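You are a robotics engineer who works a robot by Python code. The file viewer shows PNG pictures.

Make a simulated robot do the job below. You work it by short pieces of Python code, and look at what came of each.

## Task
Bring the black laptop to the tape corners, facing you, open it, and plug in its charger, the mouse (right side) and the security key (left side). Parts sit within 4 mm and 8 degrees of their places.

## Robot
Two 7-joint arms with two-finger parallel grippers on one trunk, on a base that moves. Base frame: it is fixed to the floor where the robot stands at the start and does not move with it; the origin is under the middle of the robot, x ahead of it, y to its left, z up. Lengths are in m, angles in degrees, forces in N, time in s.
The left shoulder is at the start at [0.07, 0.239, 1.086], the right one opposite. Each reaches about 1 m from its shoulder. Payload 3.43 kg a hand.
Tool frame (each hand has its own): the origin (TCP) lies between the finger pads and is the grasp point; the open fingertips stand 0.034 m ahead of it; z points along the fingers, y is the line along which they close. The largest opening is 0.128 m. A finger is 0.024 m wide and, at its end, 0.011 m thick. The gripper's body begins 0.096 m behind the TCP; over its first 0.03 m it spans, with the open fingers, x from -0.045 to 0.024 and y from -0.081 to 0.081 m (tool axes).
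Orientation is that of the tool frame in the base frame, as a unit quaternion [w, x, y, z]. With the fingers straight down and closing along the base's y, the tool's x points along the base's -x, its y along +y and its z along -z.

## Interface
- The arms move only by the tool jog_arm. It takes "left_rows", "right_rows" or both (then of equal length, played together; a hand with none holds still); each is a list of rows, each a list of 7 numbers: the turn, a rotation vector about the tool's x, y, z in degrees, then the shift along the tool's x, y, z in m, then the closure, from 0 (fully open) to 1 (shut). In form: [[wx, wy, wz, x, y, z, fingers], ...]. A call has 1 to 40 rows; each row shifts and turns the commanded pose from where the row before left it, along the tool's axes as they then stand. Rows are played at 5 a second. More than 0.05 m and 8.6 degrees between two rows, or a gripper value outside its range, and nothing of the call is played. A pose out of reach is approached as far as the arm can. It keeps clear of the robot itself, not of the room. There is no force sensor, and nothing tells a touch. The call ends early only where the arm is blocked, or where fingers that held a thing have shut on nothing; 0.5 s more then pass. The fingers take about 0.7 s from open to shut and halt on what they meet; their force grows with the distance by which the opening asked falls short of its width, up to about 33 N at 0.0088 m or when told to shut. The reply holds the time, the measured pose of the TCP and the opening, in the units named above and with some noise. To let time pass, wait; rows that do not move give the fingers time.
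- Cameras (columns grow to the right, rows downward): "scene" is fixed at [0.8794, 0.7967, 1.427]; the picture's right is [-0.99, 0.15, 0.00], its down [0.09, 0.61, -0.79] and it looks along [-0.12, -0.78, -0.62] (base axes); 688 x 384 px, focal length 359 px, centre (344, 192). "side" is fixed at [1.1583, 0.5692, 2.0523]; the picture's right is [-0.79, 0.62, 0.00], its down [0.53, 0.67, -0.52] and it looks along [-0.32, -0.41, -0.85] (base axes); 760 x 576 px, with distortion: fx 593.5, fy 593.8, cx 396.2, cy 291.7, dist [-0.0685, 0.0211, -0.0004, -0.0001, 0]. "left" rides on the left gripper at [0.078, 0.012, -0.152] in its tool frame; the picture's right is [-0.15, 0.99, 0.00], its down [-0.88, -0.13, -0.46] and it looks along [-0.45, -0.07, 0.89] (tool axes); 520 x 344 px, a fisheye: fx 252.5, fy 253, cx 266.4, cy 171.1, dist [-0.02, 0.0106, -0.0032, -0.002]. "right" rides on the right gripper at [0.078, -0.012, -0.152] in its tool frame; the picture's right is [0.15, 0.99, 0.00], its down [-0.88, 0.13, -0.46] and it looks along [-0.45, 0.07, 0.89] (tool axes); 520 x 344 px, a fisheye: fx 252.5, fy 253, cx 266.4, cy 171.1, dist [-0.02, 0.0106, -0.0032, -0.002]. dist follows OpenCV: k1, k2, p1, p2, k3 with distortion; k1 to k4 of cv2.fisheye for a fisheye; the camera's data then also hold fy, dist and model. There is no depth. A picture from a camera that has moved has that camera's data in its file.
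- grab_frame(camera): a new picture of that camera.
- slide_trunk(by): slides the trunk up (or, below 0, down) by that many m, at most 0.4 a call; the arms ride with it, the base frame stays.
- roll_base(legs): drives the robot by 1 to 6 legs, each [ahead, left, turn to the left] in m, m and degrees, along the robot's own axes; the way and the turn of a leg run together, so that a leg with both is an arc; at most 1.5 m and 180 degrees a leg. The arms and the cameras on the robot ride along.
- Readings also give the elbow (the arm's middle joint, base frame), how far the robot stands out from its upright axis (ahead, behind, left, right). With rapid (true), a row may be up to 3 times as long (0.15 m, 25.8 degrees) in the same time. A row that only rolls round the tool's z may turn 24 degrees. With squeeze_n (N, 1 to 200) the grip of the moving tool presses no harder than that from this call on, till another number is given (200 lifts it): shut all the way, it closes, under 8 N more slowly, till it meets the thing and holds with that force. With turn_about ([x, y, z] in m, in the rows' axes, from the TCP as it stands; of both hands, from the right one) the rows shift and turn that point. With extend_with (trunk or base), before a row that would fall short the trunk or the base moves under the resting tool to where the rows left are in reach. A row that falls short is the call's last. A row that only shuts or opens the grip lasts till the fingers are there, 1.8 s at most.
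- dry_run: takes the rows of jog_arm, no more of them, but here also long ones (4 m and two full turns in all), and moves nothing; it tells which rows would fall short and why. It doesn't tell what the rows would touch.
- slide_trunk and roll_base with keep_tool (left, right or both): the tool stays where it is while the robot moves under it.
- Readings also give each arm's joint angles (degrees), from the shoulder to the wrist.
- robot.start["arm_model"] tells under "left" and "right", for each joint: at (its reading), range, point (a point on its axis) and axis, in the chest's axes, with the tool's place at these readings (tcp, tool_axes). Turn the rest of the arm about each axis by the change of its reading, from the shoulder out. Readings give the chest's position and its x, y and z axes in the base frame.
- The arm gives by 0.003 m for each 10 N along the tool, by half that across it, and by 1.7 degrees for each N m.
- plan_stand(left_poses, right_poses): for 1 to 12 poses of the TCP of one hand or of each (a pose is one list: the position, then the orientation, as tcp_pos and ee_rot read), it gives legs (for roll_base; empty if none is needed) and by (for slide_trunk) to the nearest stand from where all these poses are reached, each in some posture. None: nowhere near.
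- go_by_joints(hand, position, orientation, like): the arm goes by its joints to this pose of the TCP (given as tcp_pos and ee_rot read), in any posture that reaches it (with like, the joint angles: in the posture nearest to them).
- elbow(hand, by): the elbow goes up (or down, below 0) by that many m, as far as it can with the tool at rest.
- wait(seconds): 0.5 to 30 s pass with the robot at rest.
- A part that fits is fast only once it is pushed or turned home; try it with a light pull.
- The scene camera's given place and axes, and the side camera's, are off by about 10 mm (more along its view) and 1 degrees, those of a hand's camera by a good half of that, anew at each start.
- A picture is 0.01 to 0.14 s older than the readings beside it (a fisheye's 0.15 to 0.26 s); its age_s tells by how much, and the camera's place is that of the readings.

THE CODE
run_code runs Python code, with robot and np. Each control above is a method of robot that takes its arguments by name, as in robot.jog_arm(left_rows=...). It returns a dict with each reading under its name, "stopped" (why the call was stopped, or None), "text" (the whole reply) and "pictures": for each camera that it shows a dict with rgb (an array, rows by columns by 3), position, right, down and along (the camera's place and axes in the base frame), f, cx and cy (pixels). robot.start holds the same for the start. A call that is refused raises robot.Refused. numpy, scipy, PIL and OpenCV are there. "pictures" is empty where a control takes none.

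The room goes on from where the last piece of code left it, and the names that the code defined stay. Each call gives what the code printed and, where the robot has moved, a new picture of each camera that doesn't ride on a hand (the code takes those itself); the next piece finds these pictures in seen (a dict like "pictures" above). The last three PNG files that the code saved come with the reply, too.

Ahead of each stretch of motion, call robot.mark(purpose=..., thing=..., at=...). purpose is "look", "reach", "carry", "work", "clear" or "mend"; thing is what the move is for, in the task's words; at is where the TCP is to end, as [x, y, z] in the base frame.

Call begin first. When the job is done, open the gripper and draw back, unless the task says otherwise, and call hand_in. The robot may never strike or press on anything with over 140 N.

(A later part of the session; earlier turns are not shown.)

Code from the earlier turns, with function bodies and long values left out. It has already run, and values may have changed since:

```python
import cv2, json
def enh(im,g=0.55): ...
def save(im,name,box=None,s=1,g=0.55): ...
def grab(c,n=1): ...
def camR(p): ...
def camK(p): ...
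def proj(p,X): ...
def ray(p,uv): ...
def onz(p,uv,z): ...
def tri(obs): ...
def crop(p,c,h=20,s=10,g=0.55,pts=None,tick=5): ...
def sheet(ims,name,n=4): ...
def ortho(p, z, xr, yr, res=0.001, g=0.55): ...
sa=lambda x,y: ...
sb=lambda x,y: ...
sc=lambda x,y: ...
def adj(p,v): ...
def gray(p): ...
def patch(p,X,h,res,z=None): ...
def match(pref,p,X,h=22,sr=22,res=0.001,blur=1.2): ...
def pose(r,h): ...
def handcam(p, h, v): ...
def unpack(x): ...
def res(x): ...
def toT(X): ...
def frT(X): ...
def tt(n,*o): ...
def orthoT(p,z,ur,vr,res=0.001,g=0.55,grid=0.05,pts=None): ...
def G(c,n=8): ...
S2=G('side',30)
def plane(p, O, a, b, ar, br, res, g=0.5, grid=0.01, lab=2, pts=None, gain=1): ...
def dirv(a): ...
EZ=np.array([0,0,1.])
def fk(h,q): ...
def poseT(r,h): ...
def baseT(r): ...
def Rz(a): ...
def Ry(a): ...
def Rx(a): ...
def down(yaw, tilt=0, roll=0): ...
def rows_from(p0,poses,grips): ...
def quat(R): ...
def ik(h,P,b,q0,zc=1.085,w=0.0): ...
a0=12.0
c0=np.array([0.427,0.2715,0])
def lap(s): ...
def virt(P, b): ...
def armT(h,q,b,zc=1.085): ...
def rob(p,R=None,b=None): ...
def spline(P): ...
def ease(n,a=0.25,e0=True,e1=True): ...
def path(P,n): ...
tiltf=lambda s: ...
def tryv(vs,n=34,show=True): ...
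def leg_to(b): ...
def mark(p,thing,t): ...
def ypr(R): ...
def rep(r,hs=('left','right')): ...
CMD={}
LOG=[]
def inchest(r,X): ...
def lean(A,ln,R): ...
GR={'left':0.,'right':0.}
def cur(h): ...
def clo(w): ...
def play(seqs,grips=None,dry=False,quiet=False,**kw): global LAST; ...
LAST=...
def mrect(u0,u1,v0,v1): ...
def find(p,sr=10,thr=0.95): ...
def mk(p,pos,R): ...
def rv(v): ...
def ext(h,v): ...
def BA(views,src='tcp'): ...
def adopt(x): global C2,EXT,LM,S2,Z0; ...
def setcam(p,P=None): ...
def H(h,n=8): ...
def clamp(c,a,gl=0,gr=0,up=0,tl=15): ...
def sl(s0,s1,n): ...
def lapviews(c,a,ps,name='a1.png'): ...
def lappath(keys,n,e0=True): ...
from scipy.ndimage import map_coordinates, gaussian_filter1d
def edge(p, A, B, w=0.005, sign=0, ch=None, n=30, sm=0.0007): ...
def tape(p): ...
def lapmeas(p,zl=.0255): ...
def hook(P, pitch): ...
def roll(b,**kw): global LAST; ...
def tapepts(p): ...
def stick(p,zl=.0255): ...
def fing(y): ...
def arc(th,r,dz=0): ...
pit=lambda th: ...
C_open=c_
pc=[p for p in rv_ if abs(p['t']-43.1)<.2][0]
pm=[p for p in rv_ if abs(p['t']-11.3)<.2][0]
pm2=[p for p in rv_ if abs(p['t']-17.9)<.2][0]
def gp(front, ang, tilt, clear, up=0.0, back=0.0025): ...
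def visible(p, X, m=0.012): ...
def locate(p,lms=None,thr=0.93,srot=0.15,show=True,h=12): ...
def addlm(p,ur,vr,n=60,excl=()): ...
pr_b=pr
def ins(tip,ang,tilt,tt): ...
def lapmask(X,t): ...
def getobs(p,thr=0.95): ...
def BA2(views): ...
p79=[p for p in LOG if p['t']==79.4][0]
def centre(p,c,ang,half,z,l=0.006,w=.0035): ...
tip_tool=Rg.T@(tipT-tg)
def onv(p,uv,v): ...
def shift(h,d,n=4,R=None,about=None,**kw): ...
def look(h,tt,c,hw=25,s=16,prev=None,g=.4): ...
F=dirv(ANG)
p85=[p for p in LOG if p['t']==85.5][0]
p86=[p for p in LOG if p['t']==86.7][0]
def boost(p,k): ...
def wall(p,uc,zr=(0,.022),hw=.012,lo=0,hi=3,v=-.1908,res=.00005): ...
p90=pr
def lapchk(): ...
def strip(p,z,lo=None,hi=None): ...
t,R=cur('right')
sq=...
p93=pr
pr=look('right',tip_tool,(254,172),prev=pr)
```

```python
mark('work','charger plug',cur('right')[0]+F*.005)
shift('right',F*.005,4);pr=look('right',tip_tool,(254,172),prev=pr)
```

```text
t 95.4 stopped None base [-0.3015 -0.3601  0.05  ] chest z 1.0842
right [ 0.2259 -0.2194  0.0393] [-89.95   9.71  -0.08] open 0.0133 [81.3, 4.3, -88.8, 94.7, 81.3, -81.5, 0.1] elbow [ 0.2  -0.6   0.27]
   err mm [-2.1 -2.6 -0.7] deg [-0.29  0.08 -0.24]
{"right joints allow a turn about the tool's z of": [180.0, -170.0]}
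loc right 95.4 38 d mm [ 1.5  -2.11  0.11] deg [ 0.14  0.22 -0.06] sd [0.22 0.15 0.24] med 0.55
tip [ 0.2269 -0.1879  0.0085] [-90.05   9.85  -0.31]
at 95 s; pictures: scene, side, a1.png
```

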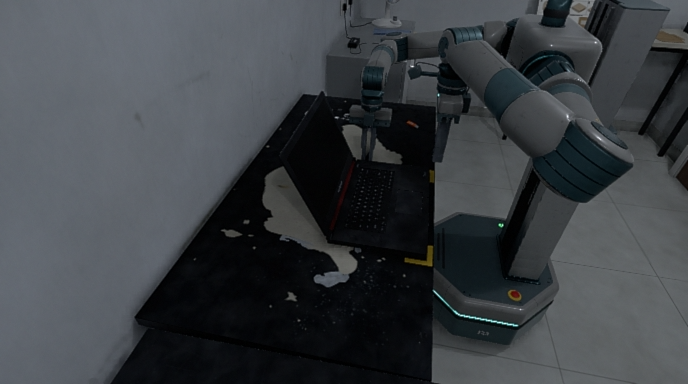

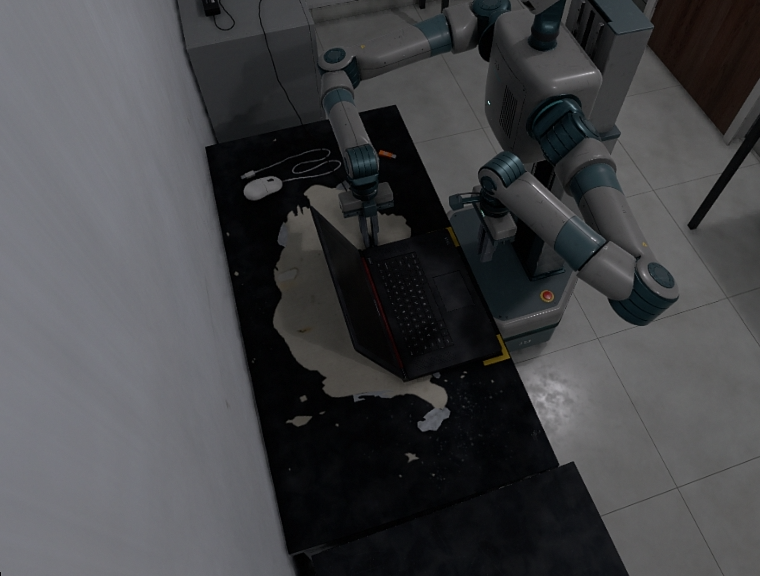

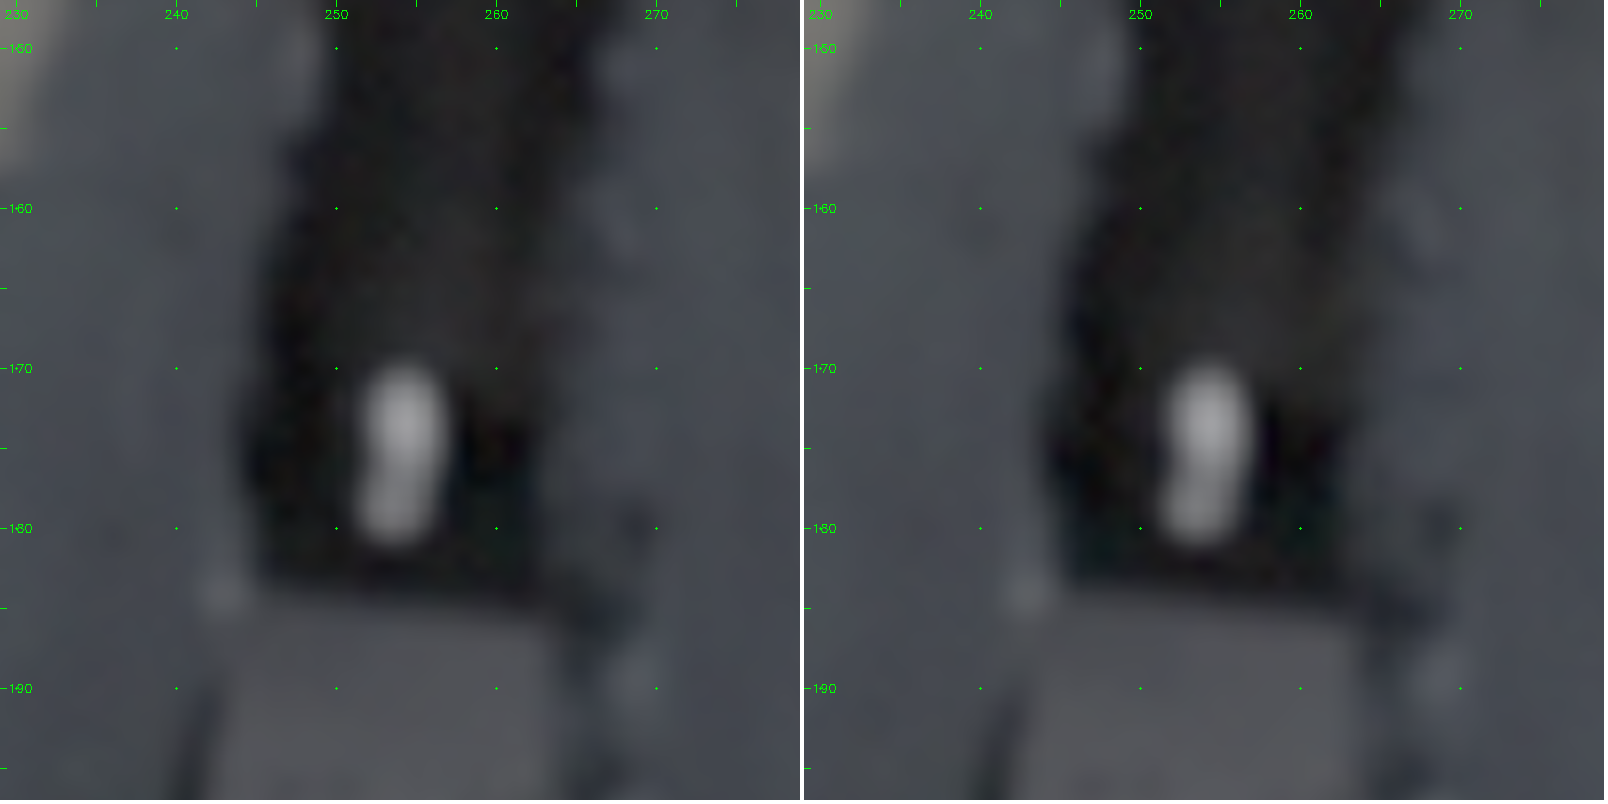

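```python
mark('mend','charger plug',cur('right')[0]-F*.013)
shift('right',-F*.013,4);pr=H('right',60);locate(pr);print(pr['true'][0]+pr['true'][1]@tip_tool)
p96=pr
sheet([wall(p85,.226,hi=2.5,zr=(-.004,.022)),wall(pr,.226,hi=2.5,zr=(-.004,.022)),wall(pr,.226,hi=12,zr=(-.004,.022))],'b1.png',4)
p22=[p for p in LOG if p['t']==22.5][0]
sheet([plane(pm2,c0-dirv(a0+90)*.192,dirv(a0),EZ,(-.15,.13),(-.01,.035),.0002,gain=8),plane(C_open,[0,.193,0],[1,0,0],EZ,(0,.28),(-.01,.035),.0002,gain=8),plane(LOG[0],c0-dirv(a0)*.138,dirv(a0-90),EZ,(-.21,.21),(-.01,.035),.0003,gain=8),plane(pr,[0,-.191,0],[1,0,0],EZ,(0,.28),(-.01,.035),.0002,gain=8)],'a1.png',1)
```

```text
t 96.6 stopped None base [-0.3015 -0.3599  0.05  ] chest z 1.0844
right [ 0.2261 -0.2289  0.0402] [-89.95  10.12  -0.07] open 0.0133 [81.1, 5.9, -88.5, 96.4, 81.1, -81.2, 0.2] elbow [ 0.19 -0.61  0.27]
   err mm [-1.9  0.9  0.2] deg [ 0.12  0.07 -0.24]
{"right joints allow a turn about the tool's z of": [180.0, -170.0]}
loc right 96.6 43 d mm [ 0.87 -0.73 -0.32] deg [ 0.63  0.14 -0.08] sd [0.16 0.13 0.19] med 0.49
[ 0.2265 -0.1955  0.0095]
at 97 s; pictures: scene, side, b1.png, a1.png
```

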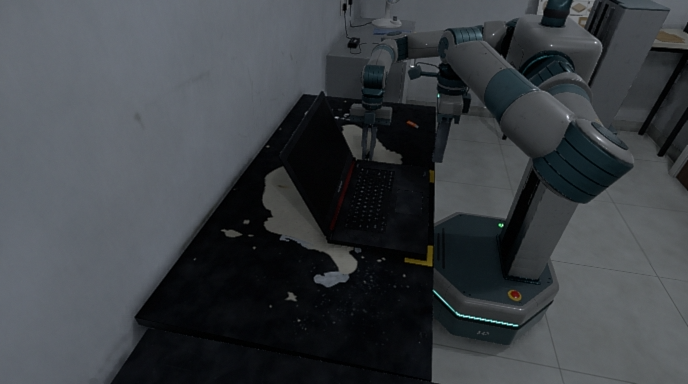

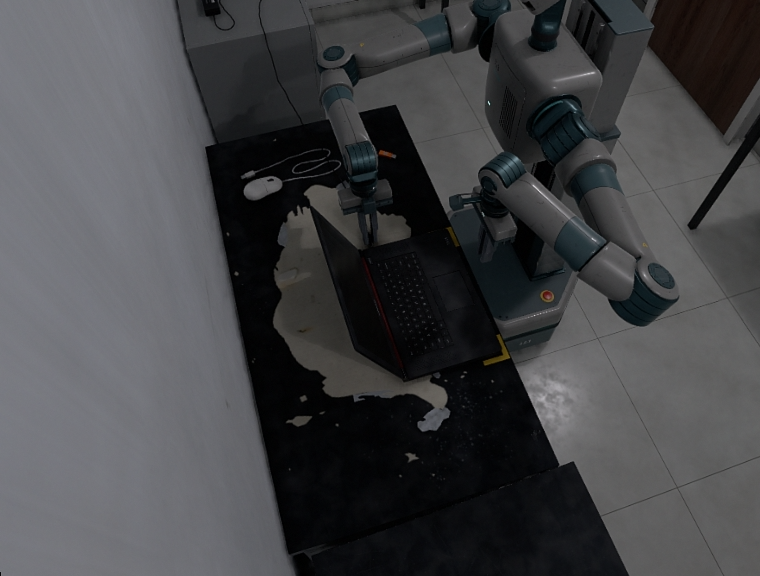

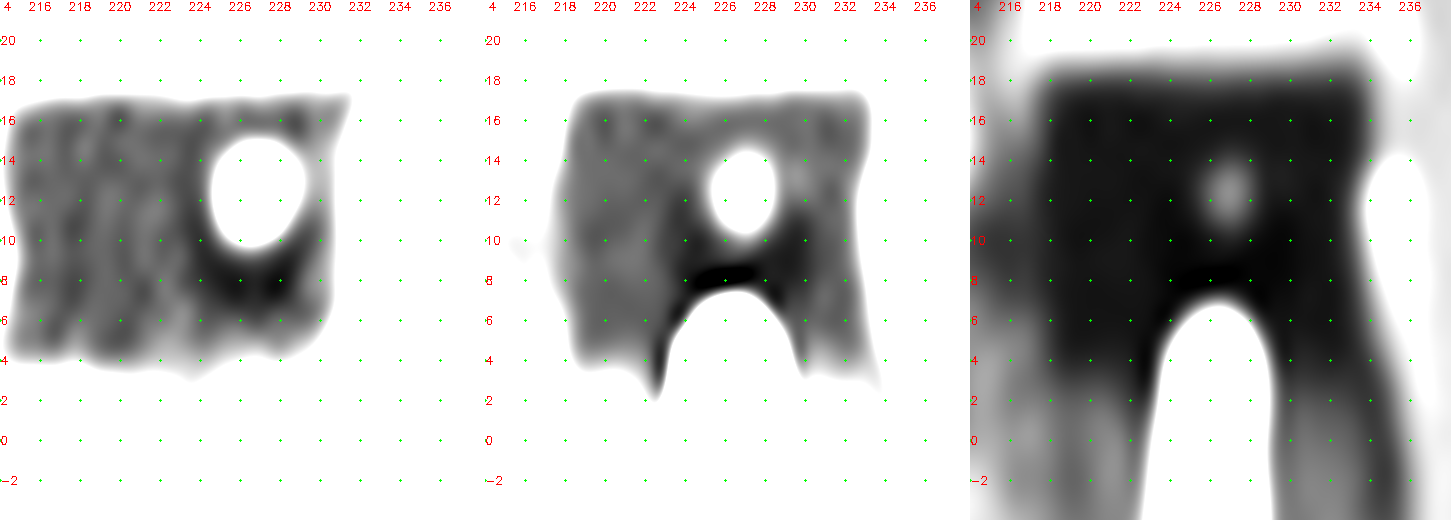

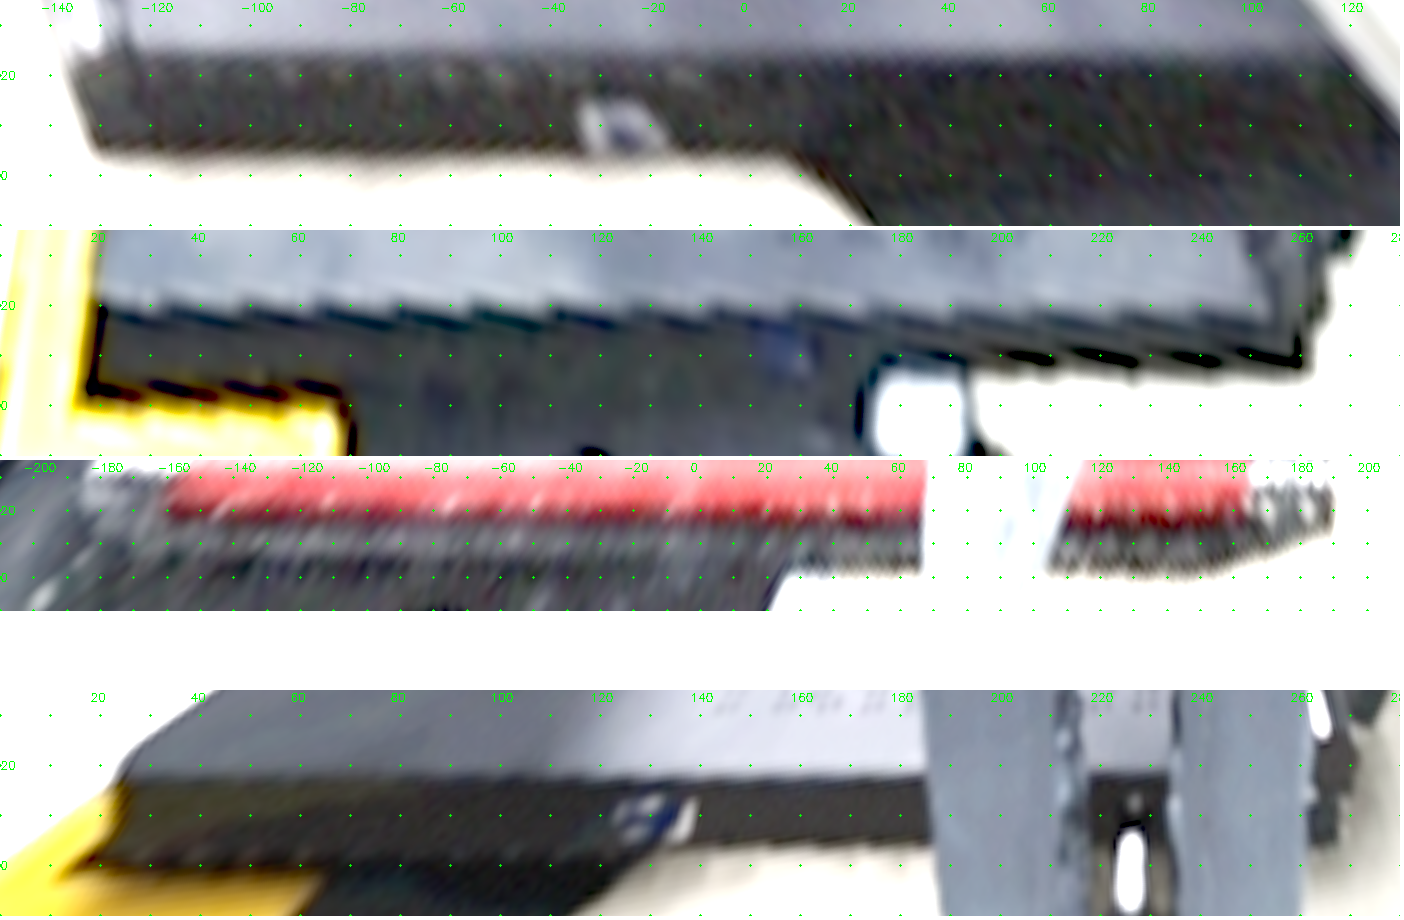

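```python
t,R=cur('right')
mark('mend','charger plug',t+F*.013-EZ*.0017)
sq=[(t+F*a+EZ*b,R) for a,b in((.0015,-.001),(.004,-.0017),(.0065,-.0017),(.0085,-.0017),(.010,-.0017),(.0115,-.0017),(.013,-.0017))]
play({'right':sq});pr=look('right',tip_tool,(254,172),prev=p90)
```

```text
t 98.3 stopped None base [-0.3015 -0.3601  0.05  ] chest z 1.0833
right [ 0.2245 -0.2198  0.0378] [-89.95   9.71  -0.08] open 0.0133 [81.1, 4.3, -88.7, 94.7, 81.1, -81.6, 0.1] elbow [ 0.19 -0.6   0.27]
   err mm [-3.4 -3.  -0.5] deg [-0.29  0.08 -0.24]
{"right joints allow a turn about the tool's z of": [180.0, -170.0]}
loc right 98.3 38 d mm [ 2.38 -1.62  0.46] deg [ 0.1   0.17 -0.06] sd [0.21 0.14 0.23] med 0.6
tip [ 0.2264 -0.1878  0.0073] [-90.04   9.81  -0.25]
at 98 s; pictures: scene, side, a1.png
```

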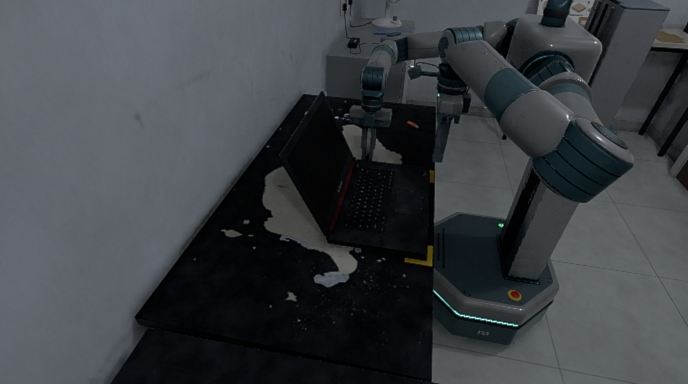

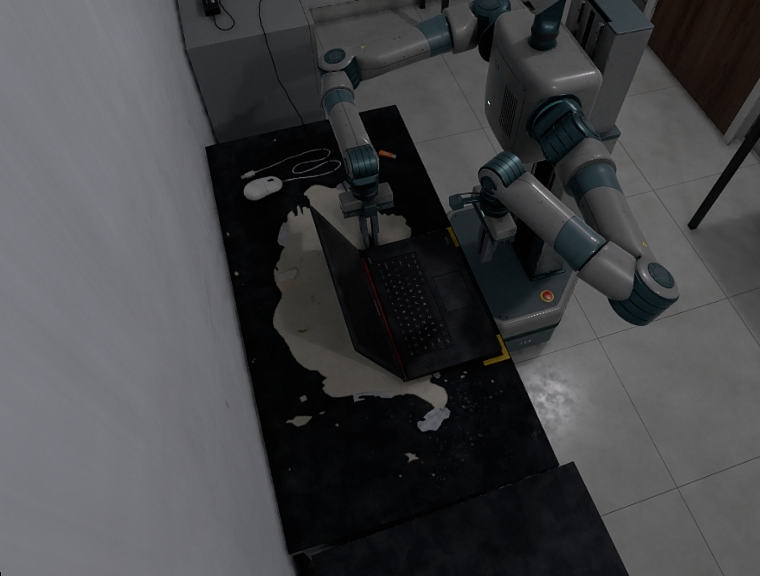

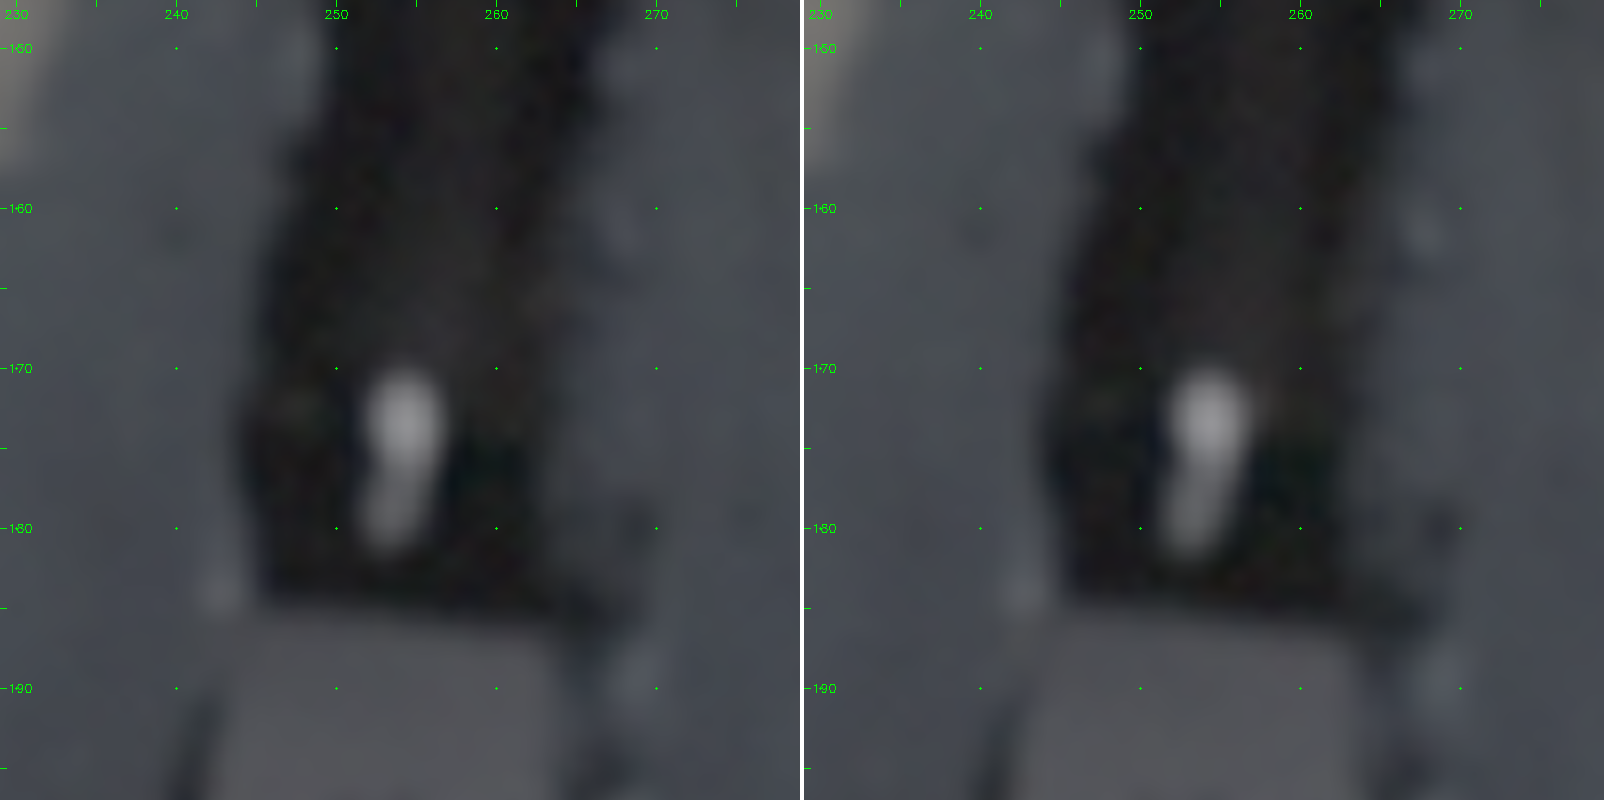

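```python
mark('work','charger plug',cur('right')[0]+F*.005)
for d_ in(.003,.002):
    shift('right',F*d_,3);pr=look('right',tip_tool,(254,172),prev=p90);s_=lapchk()
    if (pr['true'][0]+pr['true'][1]@tip_tool)[1]>-.1872: break
```

```text
t 99.1 stopped None base [-0.3015 -0.3601  0.05  ] chest z 1.0841
right [ 0.2247 -0.2195  0.038 ] [-89.86   9.2   -0.15] open 0.0133 [81.2, 4.0, -88.8, 94.2, 81.3, -82.0, 0.1] elbow [ 0.19 -0.59  0.27]
   err mm [-3.3 -5.7 -0.3] deg [-0.8   0.14 -0.14]
{"right joints allow a turn about the tool's z of": [180.0, -170.0]}
loc right 99.1 39 d mm [ 2.53 -1.6   0.53] deg [ 0.07  0.26 -0.07] sd [0.19 0.13 0.22] med 0.52
tip [ 0.2266 -0.1878  0.0073] [-89.98   9.27  -0.41]
laptop [np.float64(-191.1), np.float64(198.4)] was -191.0 198.4
t 99.9 stopped None base [-0.3015 -0.36    0.05  ] chest z 1.0841
right [ 0.2273 -0.2183  0.0383] [-89.87   9.11  -0.22] open 0.0133 [81.3, 3.7, -88.8, 93.8, 81.3, -82.1, 0.0] elbow [ 0.19 -0.59  0.27]
   err mm [-0.6 -6.5  0. ] deg [-0.89  0.21 -0.13]
{"right joints allow a turn about the tool's z of": [180.0, -170.0]}
loc right 99.9 39 d mm [ 0.74 -1.07  0.71] deg [ 0.16  0.25 -0.14] sd [0.21 0.15 0.2 ] med 0.57
tip [ 0.2274 -0.1861  0.0078] [-90.05   9.26  -0.47]
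laptop [np.float64(-189.4), np.float64(199.9)] was -191.0 198.4
at 100 s; pictures: scene, side, a1.png
```

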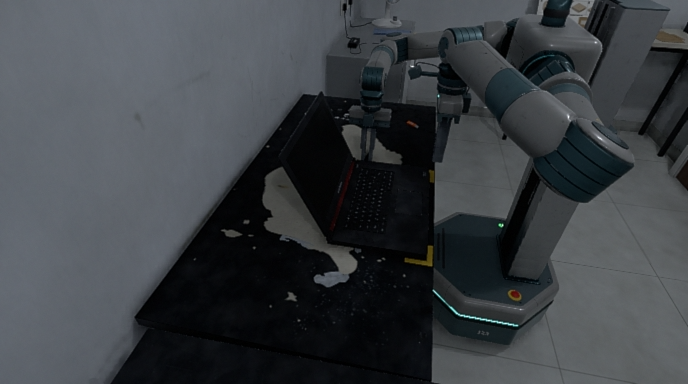

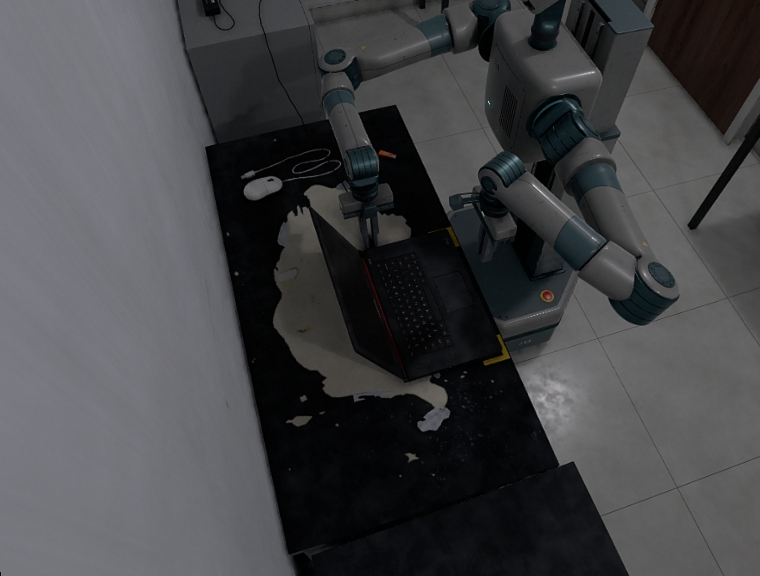

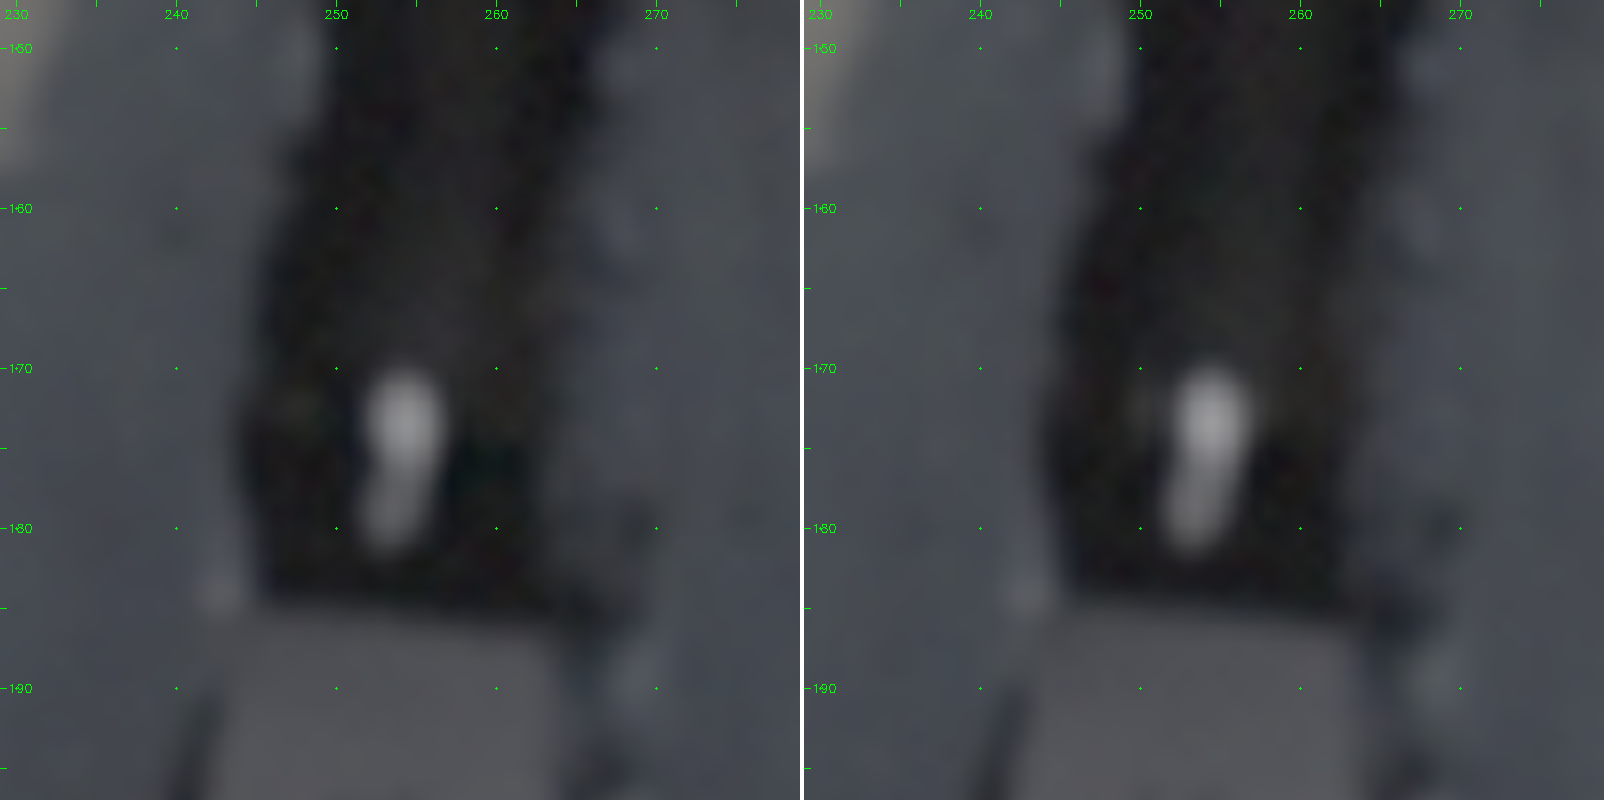

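```python
U=np.array([1.,0,0]);t,R=cur('right');W0=t-F*.0055
mark('mend','charger plug',W0)
def tipof(h,tt,n=8):
    p=H(h,n);locate(p,show=False);T=p.get('true',p['pose']);x=T[0]+T[1]@tt;print('tip',(x*1000).round(1),ypr(T[1]),'err',((poseT(LAST,h)[0]-CMD[h][0])*1000).round(1));return p,x
play({'right':[(t-F*.003,R),(W0,R)]+[(W0+U*a+EZ*b,R) for a,b in((.0015,-.0001),(.003,-.0002),(.0033,-.0003),(.0012,-.0005),(-.001,-.0006),(-.003,-.0007),(-.0033,-.0008))]},quiet=True)
pr,x=tipof('right',tip_tool)
if x[1]<-.1857:
    play({'right':[(W0+U*a+EZ*b,R) for a,b in((-.0012,-.0011),(.001,-.0012),(.003,-.0013),(.0033,-.0013))]},quiet=True);pr,x=tipof('right',tip_tool)
sheet([crop(p90,(254,172),25,16,g=.4),crop(pr,(254,172),25,16,g=.4)],'a1.png')
```

```text
tip [ 226.9 -186.     7.3] [-90.12   9.91  -0.15] err [ 1.3 -1.3  0. ]
tip [ 228.  -186.1    6.3] [-89.84   9.95  -0.52] err [-3.5 -2.7 -0.5]
at 103 s; pictures: scene, side, a1.png
```

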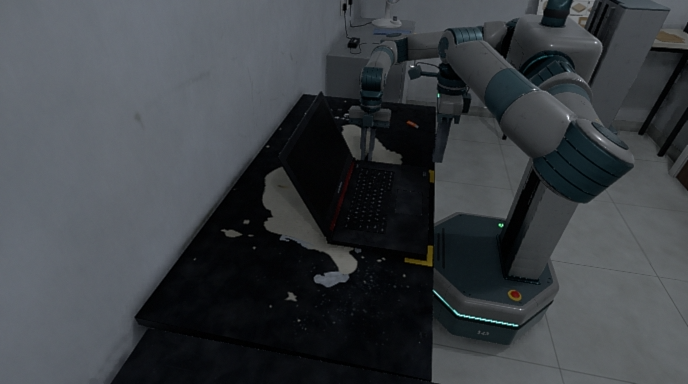

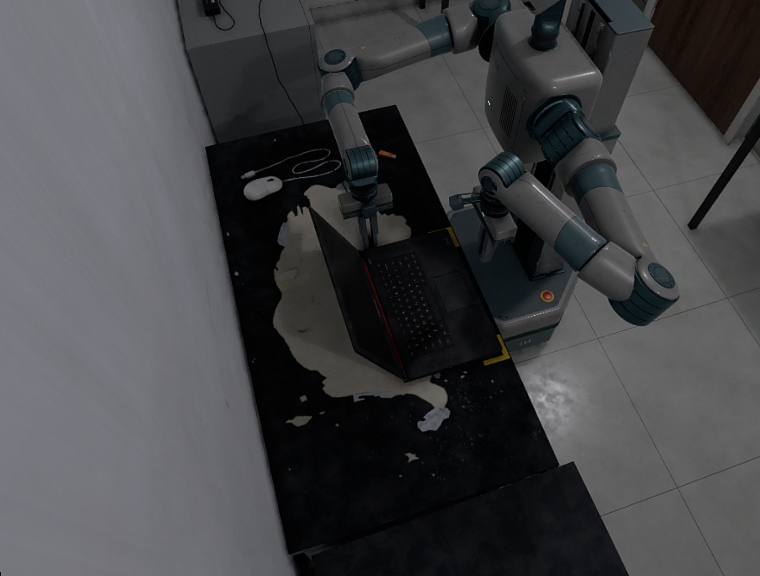

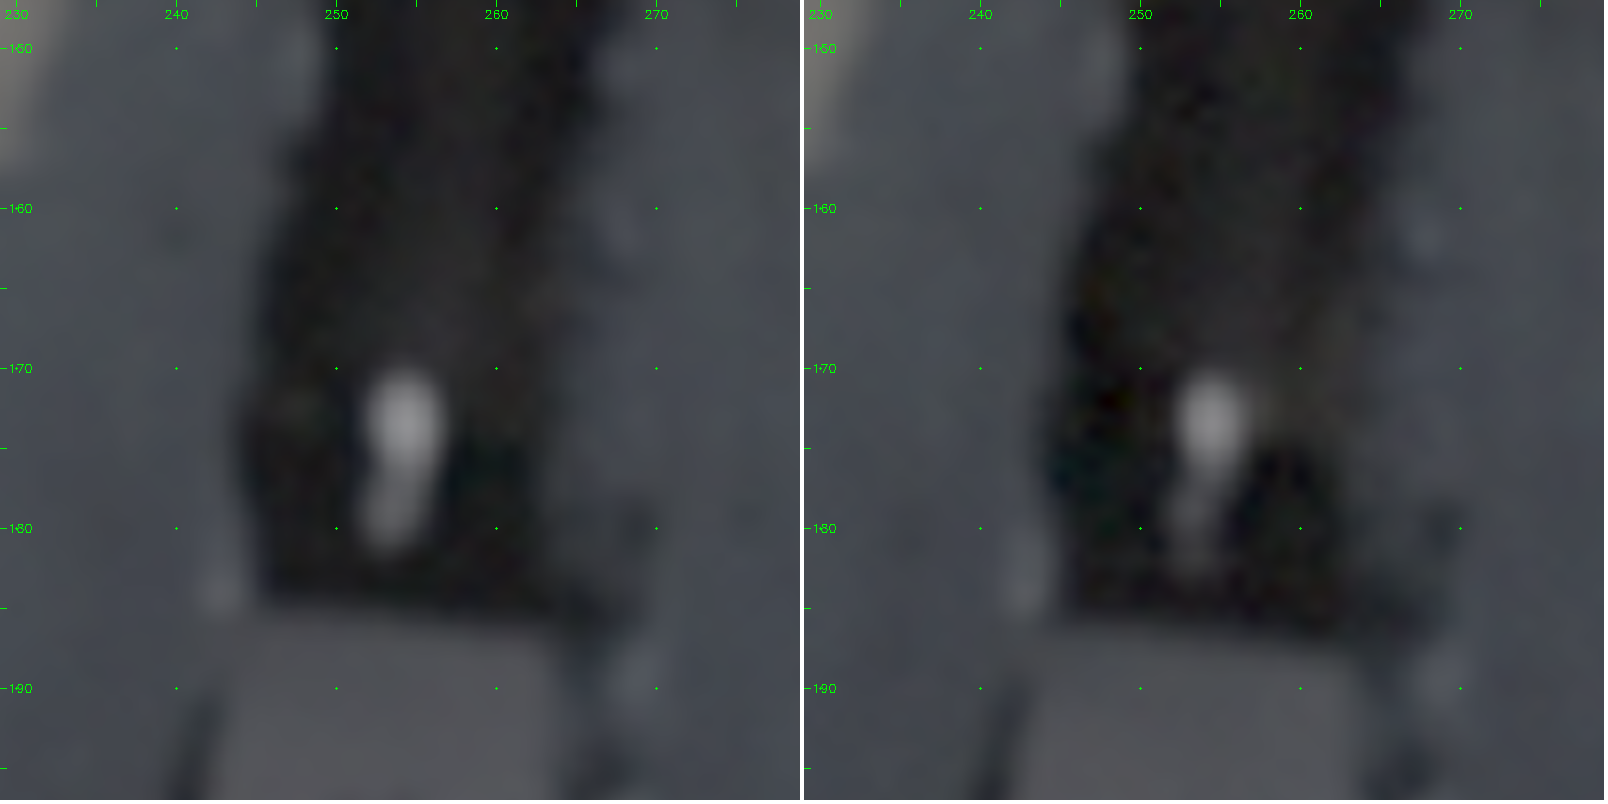

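```python
RLb=down(90.3)
def brace(v,up=0): return (np.array([.178,v,Z0+.004+up])-RLb@[-.012,0,.034],RLb)
PLb=brace(.205,.004)
sL=path([cur('left'),(np.array([.15,.215,.125]),down(75)),PLb],18)
Rr0=cur('right')[1]
sR=path([cur('right'),(W0-F*.006+EZ*.0005,Rr0)],4)
mark('reach','black laptop',PLb[0])
GR['left']=clo(.012)
gr={'left':list(np.linspace(GR['left'],clo(.09),12))}
if play({'left':sL,'right':sR},gr,dry=True):
    play({'left':sL,'right':sR},gr);pl=H('left',40);locate(pl);pr,x=tipof('right',tip_tool,30)
    save(pl['rgb'],'h.png',s=2.3,g=.45)
    sheet([plane(pl,[0,.195,0],[1,0,0],EZ,(.135,.18),(-.005,.025),.00005,gain=5,grid=.002),wall(pr,.227,hi=2.5,v=-.1892,zr=(-.004,.022))],'a1.png')
```

```text
18 rows, max 7.6 0.03 every row is in reach
t 107.0 stopped None base [-0.3015 -0.36    0.05  ] chest z 1.0843
left [0.178  0.2154 0.043 ] [90.3   0.12  0.23] open 0.0898 [109.4, 81.9, -120.6, 103.3, -89.9, 78.2, 110.8] elbow [-0.14  0.3   0.35]
   err mm [ 0.1 -1.6  1.6] deg [-0.12  0.22 -0.  ]
right [ 0.2262 -0.2236  0.0385] [-89.79  10.13  -0.06] open 0.0133 [81.6, 5.2, -89.2, 95.6, 81.5, -80.5, 0.3] elbow [ 0.19 -0.6   0.28]
   err mm [-1.8 -0.3 -0.3] deg [ 0.13  0.06 -0.08]
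{"left joints allow a turn about the tool's z of": [280.0, -60.0], "right joints allow a turn about the tool's z of": [180.0, -170.0]}
loc left 107.0 13 d mm [ 1.51  3.17 -0.41] deg [-0.   -0.03 -0.08] sd [0.25 0.23 0.56] med 0.27
tip [ 226.4 -190.2    8. ] [-90.04  10.43  -0.06] err [-1.8 -0.3 -0.3]
at 107 s; pictures: scene, side, h.png, a1.png
```

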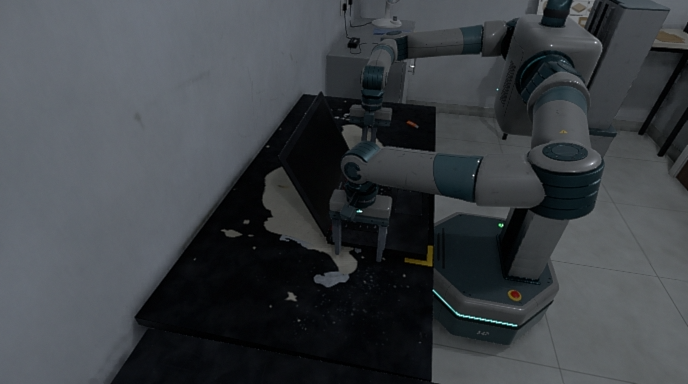

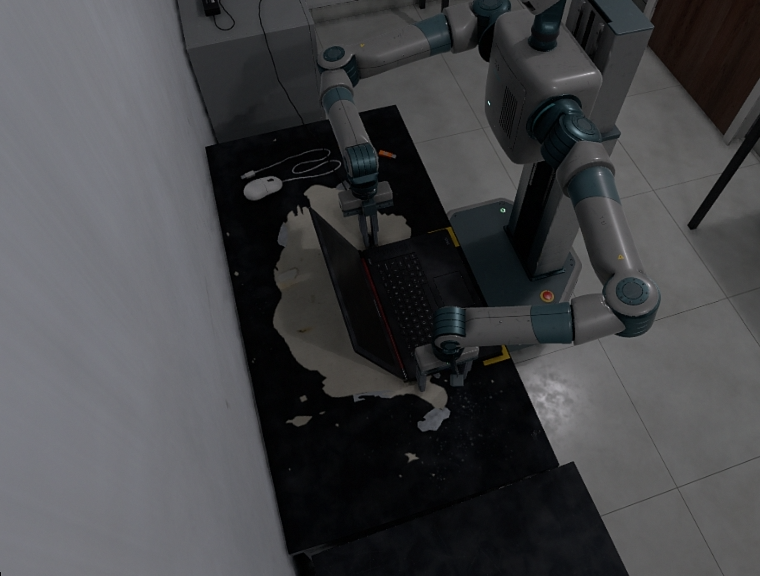

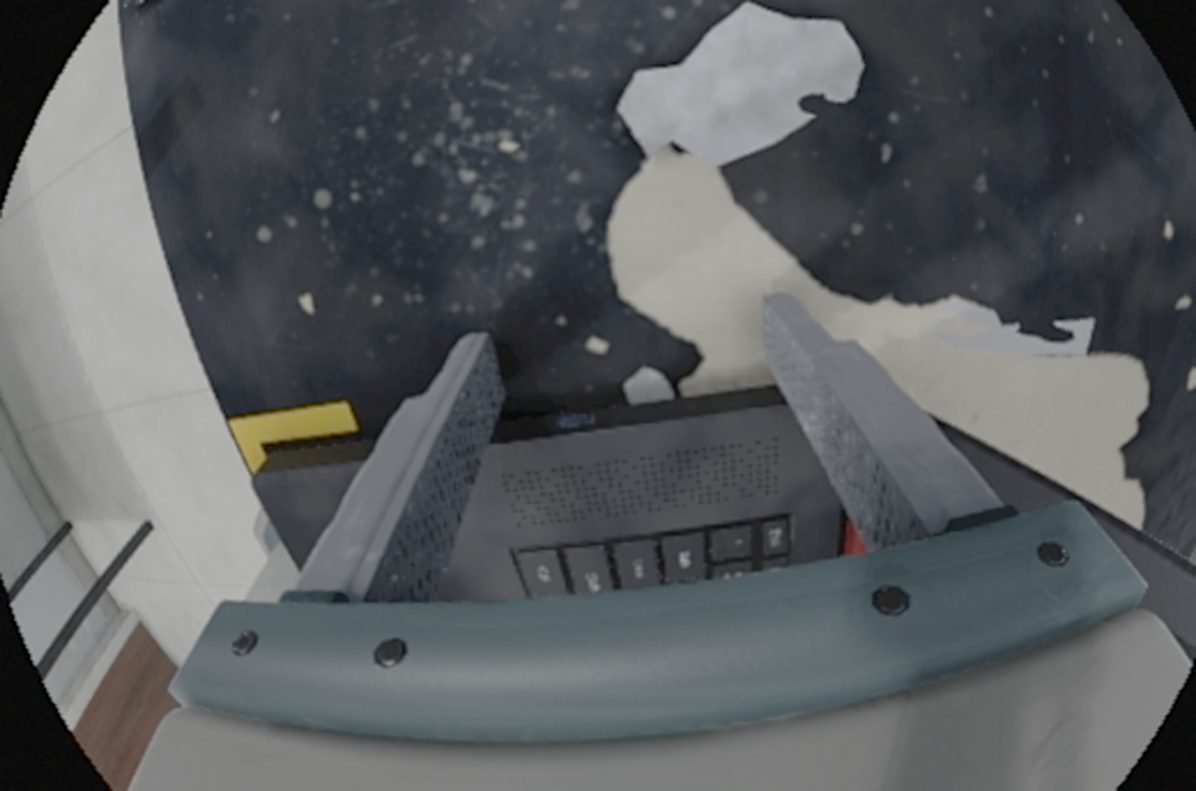

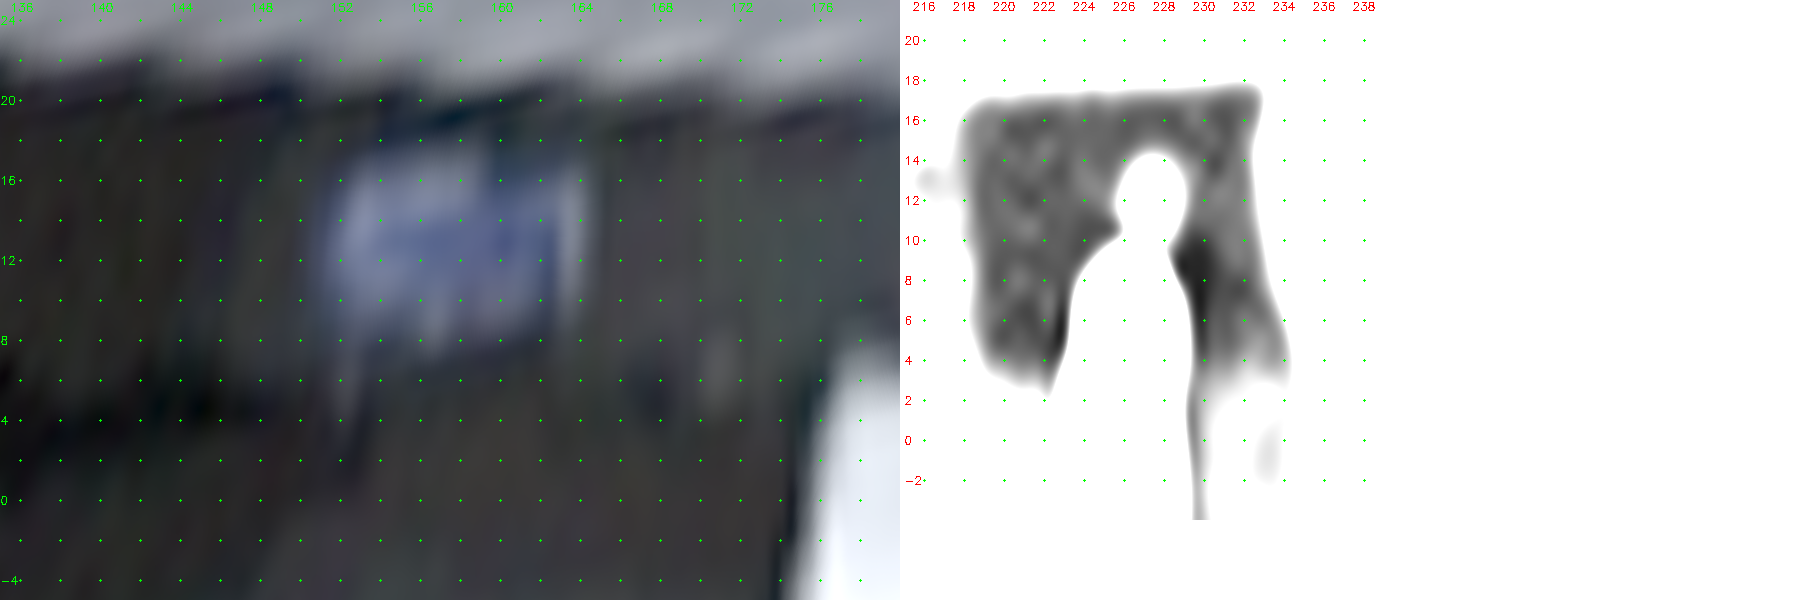

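```python
pl_port=pl
mark('work','charger plug',W0)
t,R=cur('right')
sR=[(t+U*a+F*b,R) for a,b in((.0008,0),(.0013,.0005),(.0013,.002),(.0013,.004),(.0013,.0055),(.0013,.0065))]
play({'left':path([cur('left'),brace(.1895)],6),'right':sR});pr,x=tipof('right',tip_tool);pl=H('left');locate(pl);print(pl['true'][0]);s_=lapchk()
```

```text
t 108.5 stopped None base [-0.3015 -0.36    0.05  ] chest z 1.0844
left [0.179  0.2046 0.0376] [90.71 -0.09 -0.07] open 0.0898 [108.6, 81.3, -120.5, 104.9, -90.7, 77.6, 113.8] elbow [-0.14  0.3   0.35]
   err mm [1.  3.1 0.2] deg [ 0.09 -0.07  0.41]
right [ 0.2274 -0.2176  0.0382] [-89.95   9.8   -0.02] open 0.0133 [81.6, 4.4, -89.2, 94.6, 81.5, -80.9, 0.1] elbow [ 0.19 -0.6   0.27]
   err mm [-1.9 -0.8 -0.6] deg [-0.2   0.01 -0.24]
{"left joints allow a turn about the tool's z of": [280.0, -50.0], "right joints allow a turn about the tool's z of": [180.0, -170.0]}
tip [ 228.  -185.9    7.7] [-90.07  10.21  -0.04] err [-1.9 -0.8 -0.6]
loc left 108.5 14 d mm [0.89 2.46 1.06] deg [ 0.01  0.03 -0.14] sd [0.24 0.21 0.47] med 0.31
[0.1798 0.207  0.0387]
laptop [np.float64(-189.4), np.float64(200.6)] was -191.0 198.4
at 108 s; pictures: scene, side
```

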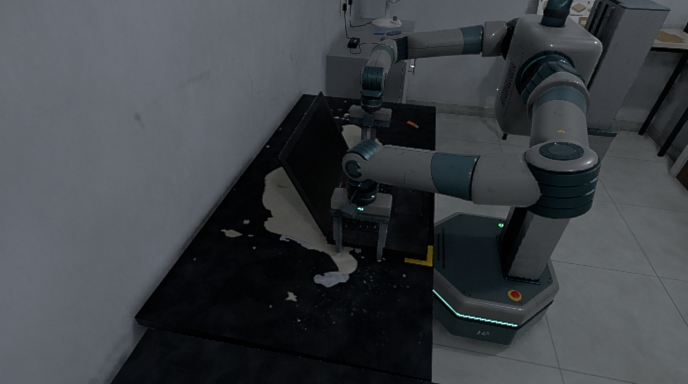

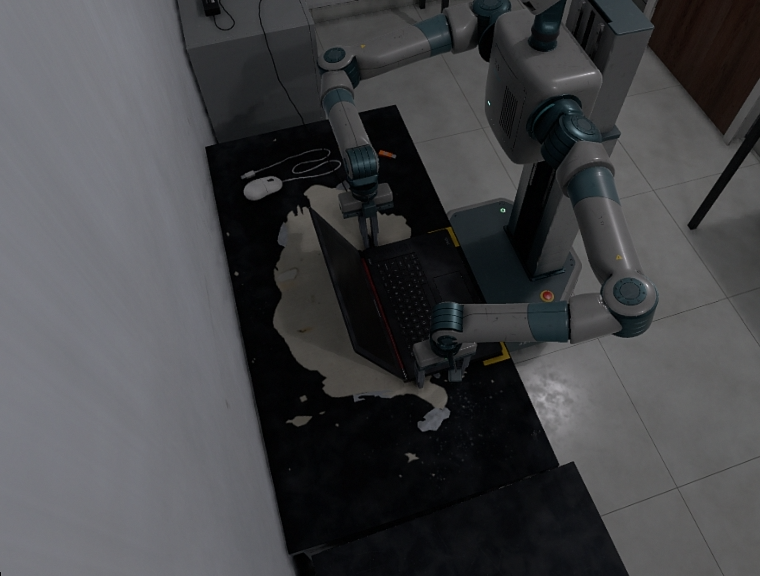

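```python
t,R=cur('right');W1=t.copy()
mark('work','charger plug',t+F*.009)
play({'left':path([cur('left'),brace(.1835)],6),'right':path([cur('right'),(t+F*.009,R)],6)});pr,x=tipof('right',tip_tool);pl=H('left');locate(pl);print(pl['true'][0]);s_=lapchk()
sheet([crop(p90,(254,172),25,16,g=.4),crop(pr,(254,172),25,16,g=.4)],'a1.png')
```

```text
t 109.8 stopped None base [-0.3015 -0.36    0.05  ] chest z 1.0843
left [0.1789 0.2041 0.0378] [90.78 -0.99  0.  ] open 0.0898 [108.5, 81.1, -120.4, 105.2, -91.6, 77.9, 114.5] elbow [-0.14  0.3   0.35]
   err mm [1.  8.6 0.4] deg [0.99 0.01 0.48]
right [ 0.2275 -0.2183  0.0394] [-90.19   8.44  -0.29] open 0.0133 [81.9, 3.4, -89.4, 93.2, 82.1, -82.1, -0.2] elbow [ 0.19 -0.59  0.27]
   err mm [ -1.7 -10.5   0.6] deg [-1.56  0.28 -0.45]
{"left joints allow a turn about the tool's z of": [280.0, -50.0], "right joints allow a turn about the tool's z of": [180.0, -170.0]}
tip [ 228.  -185.8    7.4] [-90.13   8.66  -0.29] err [ -1.7 -10.5   0.6]
loc left 109.8 14 d mm [0.89 2.18 1.2 ] deg [ 0.   -0.02 -0.01] sd [0.23 0.2  0.45] med 0.26
[0.1798 0.2063 0.039 ]
laptop [np.float64(-189.4), np.float64(200.6)] was -191.0 198.4
at 110 s; pictures: scene, side, a1.png
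```

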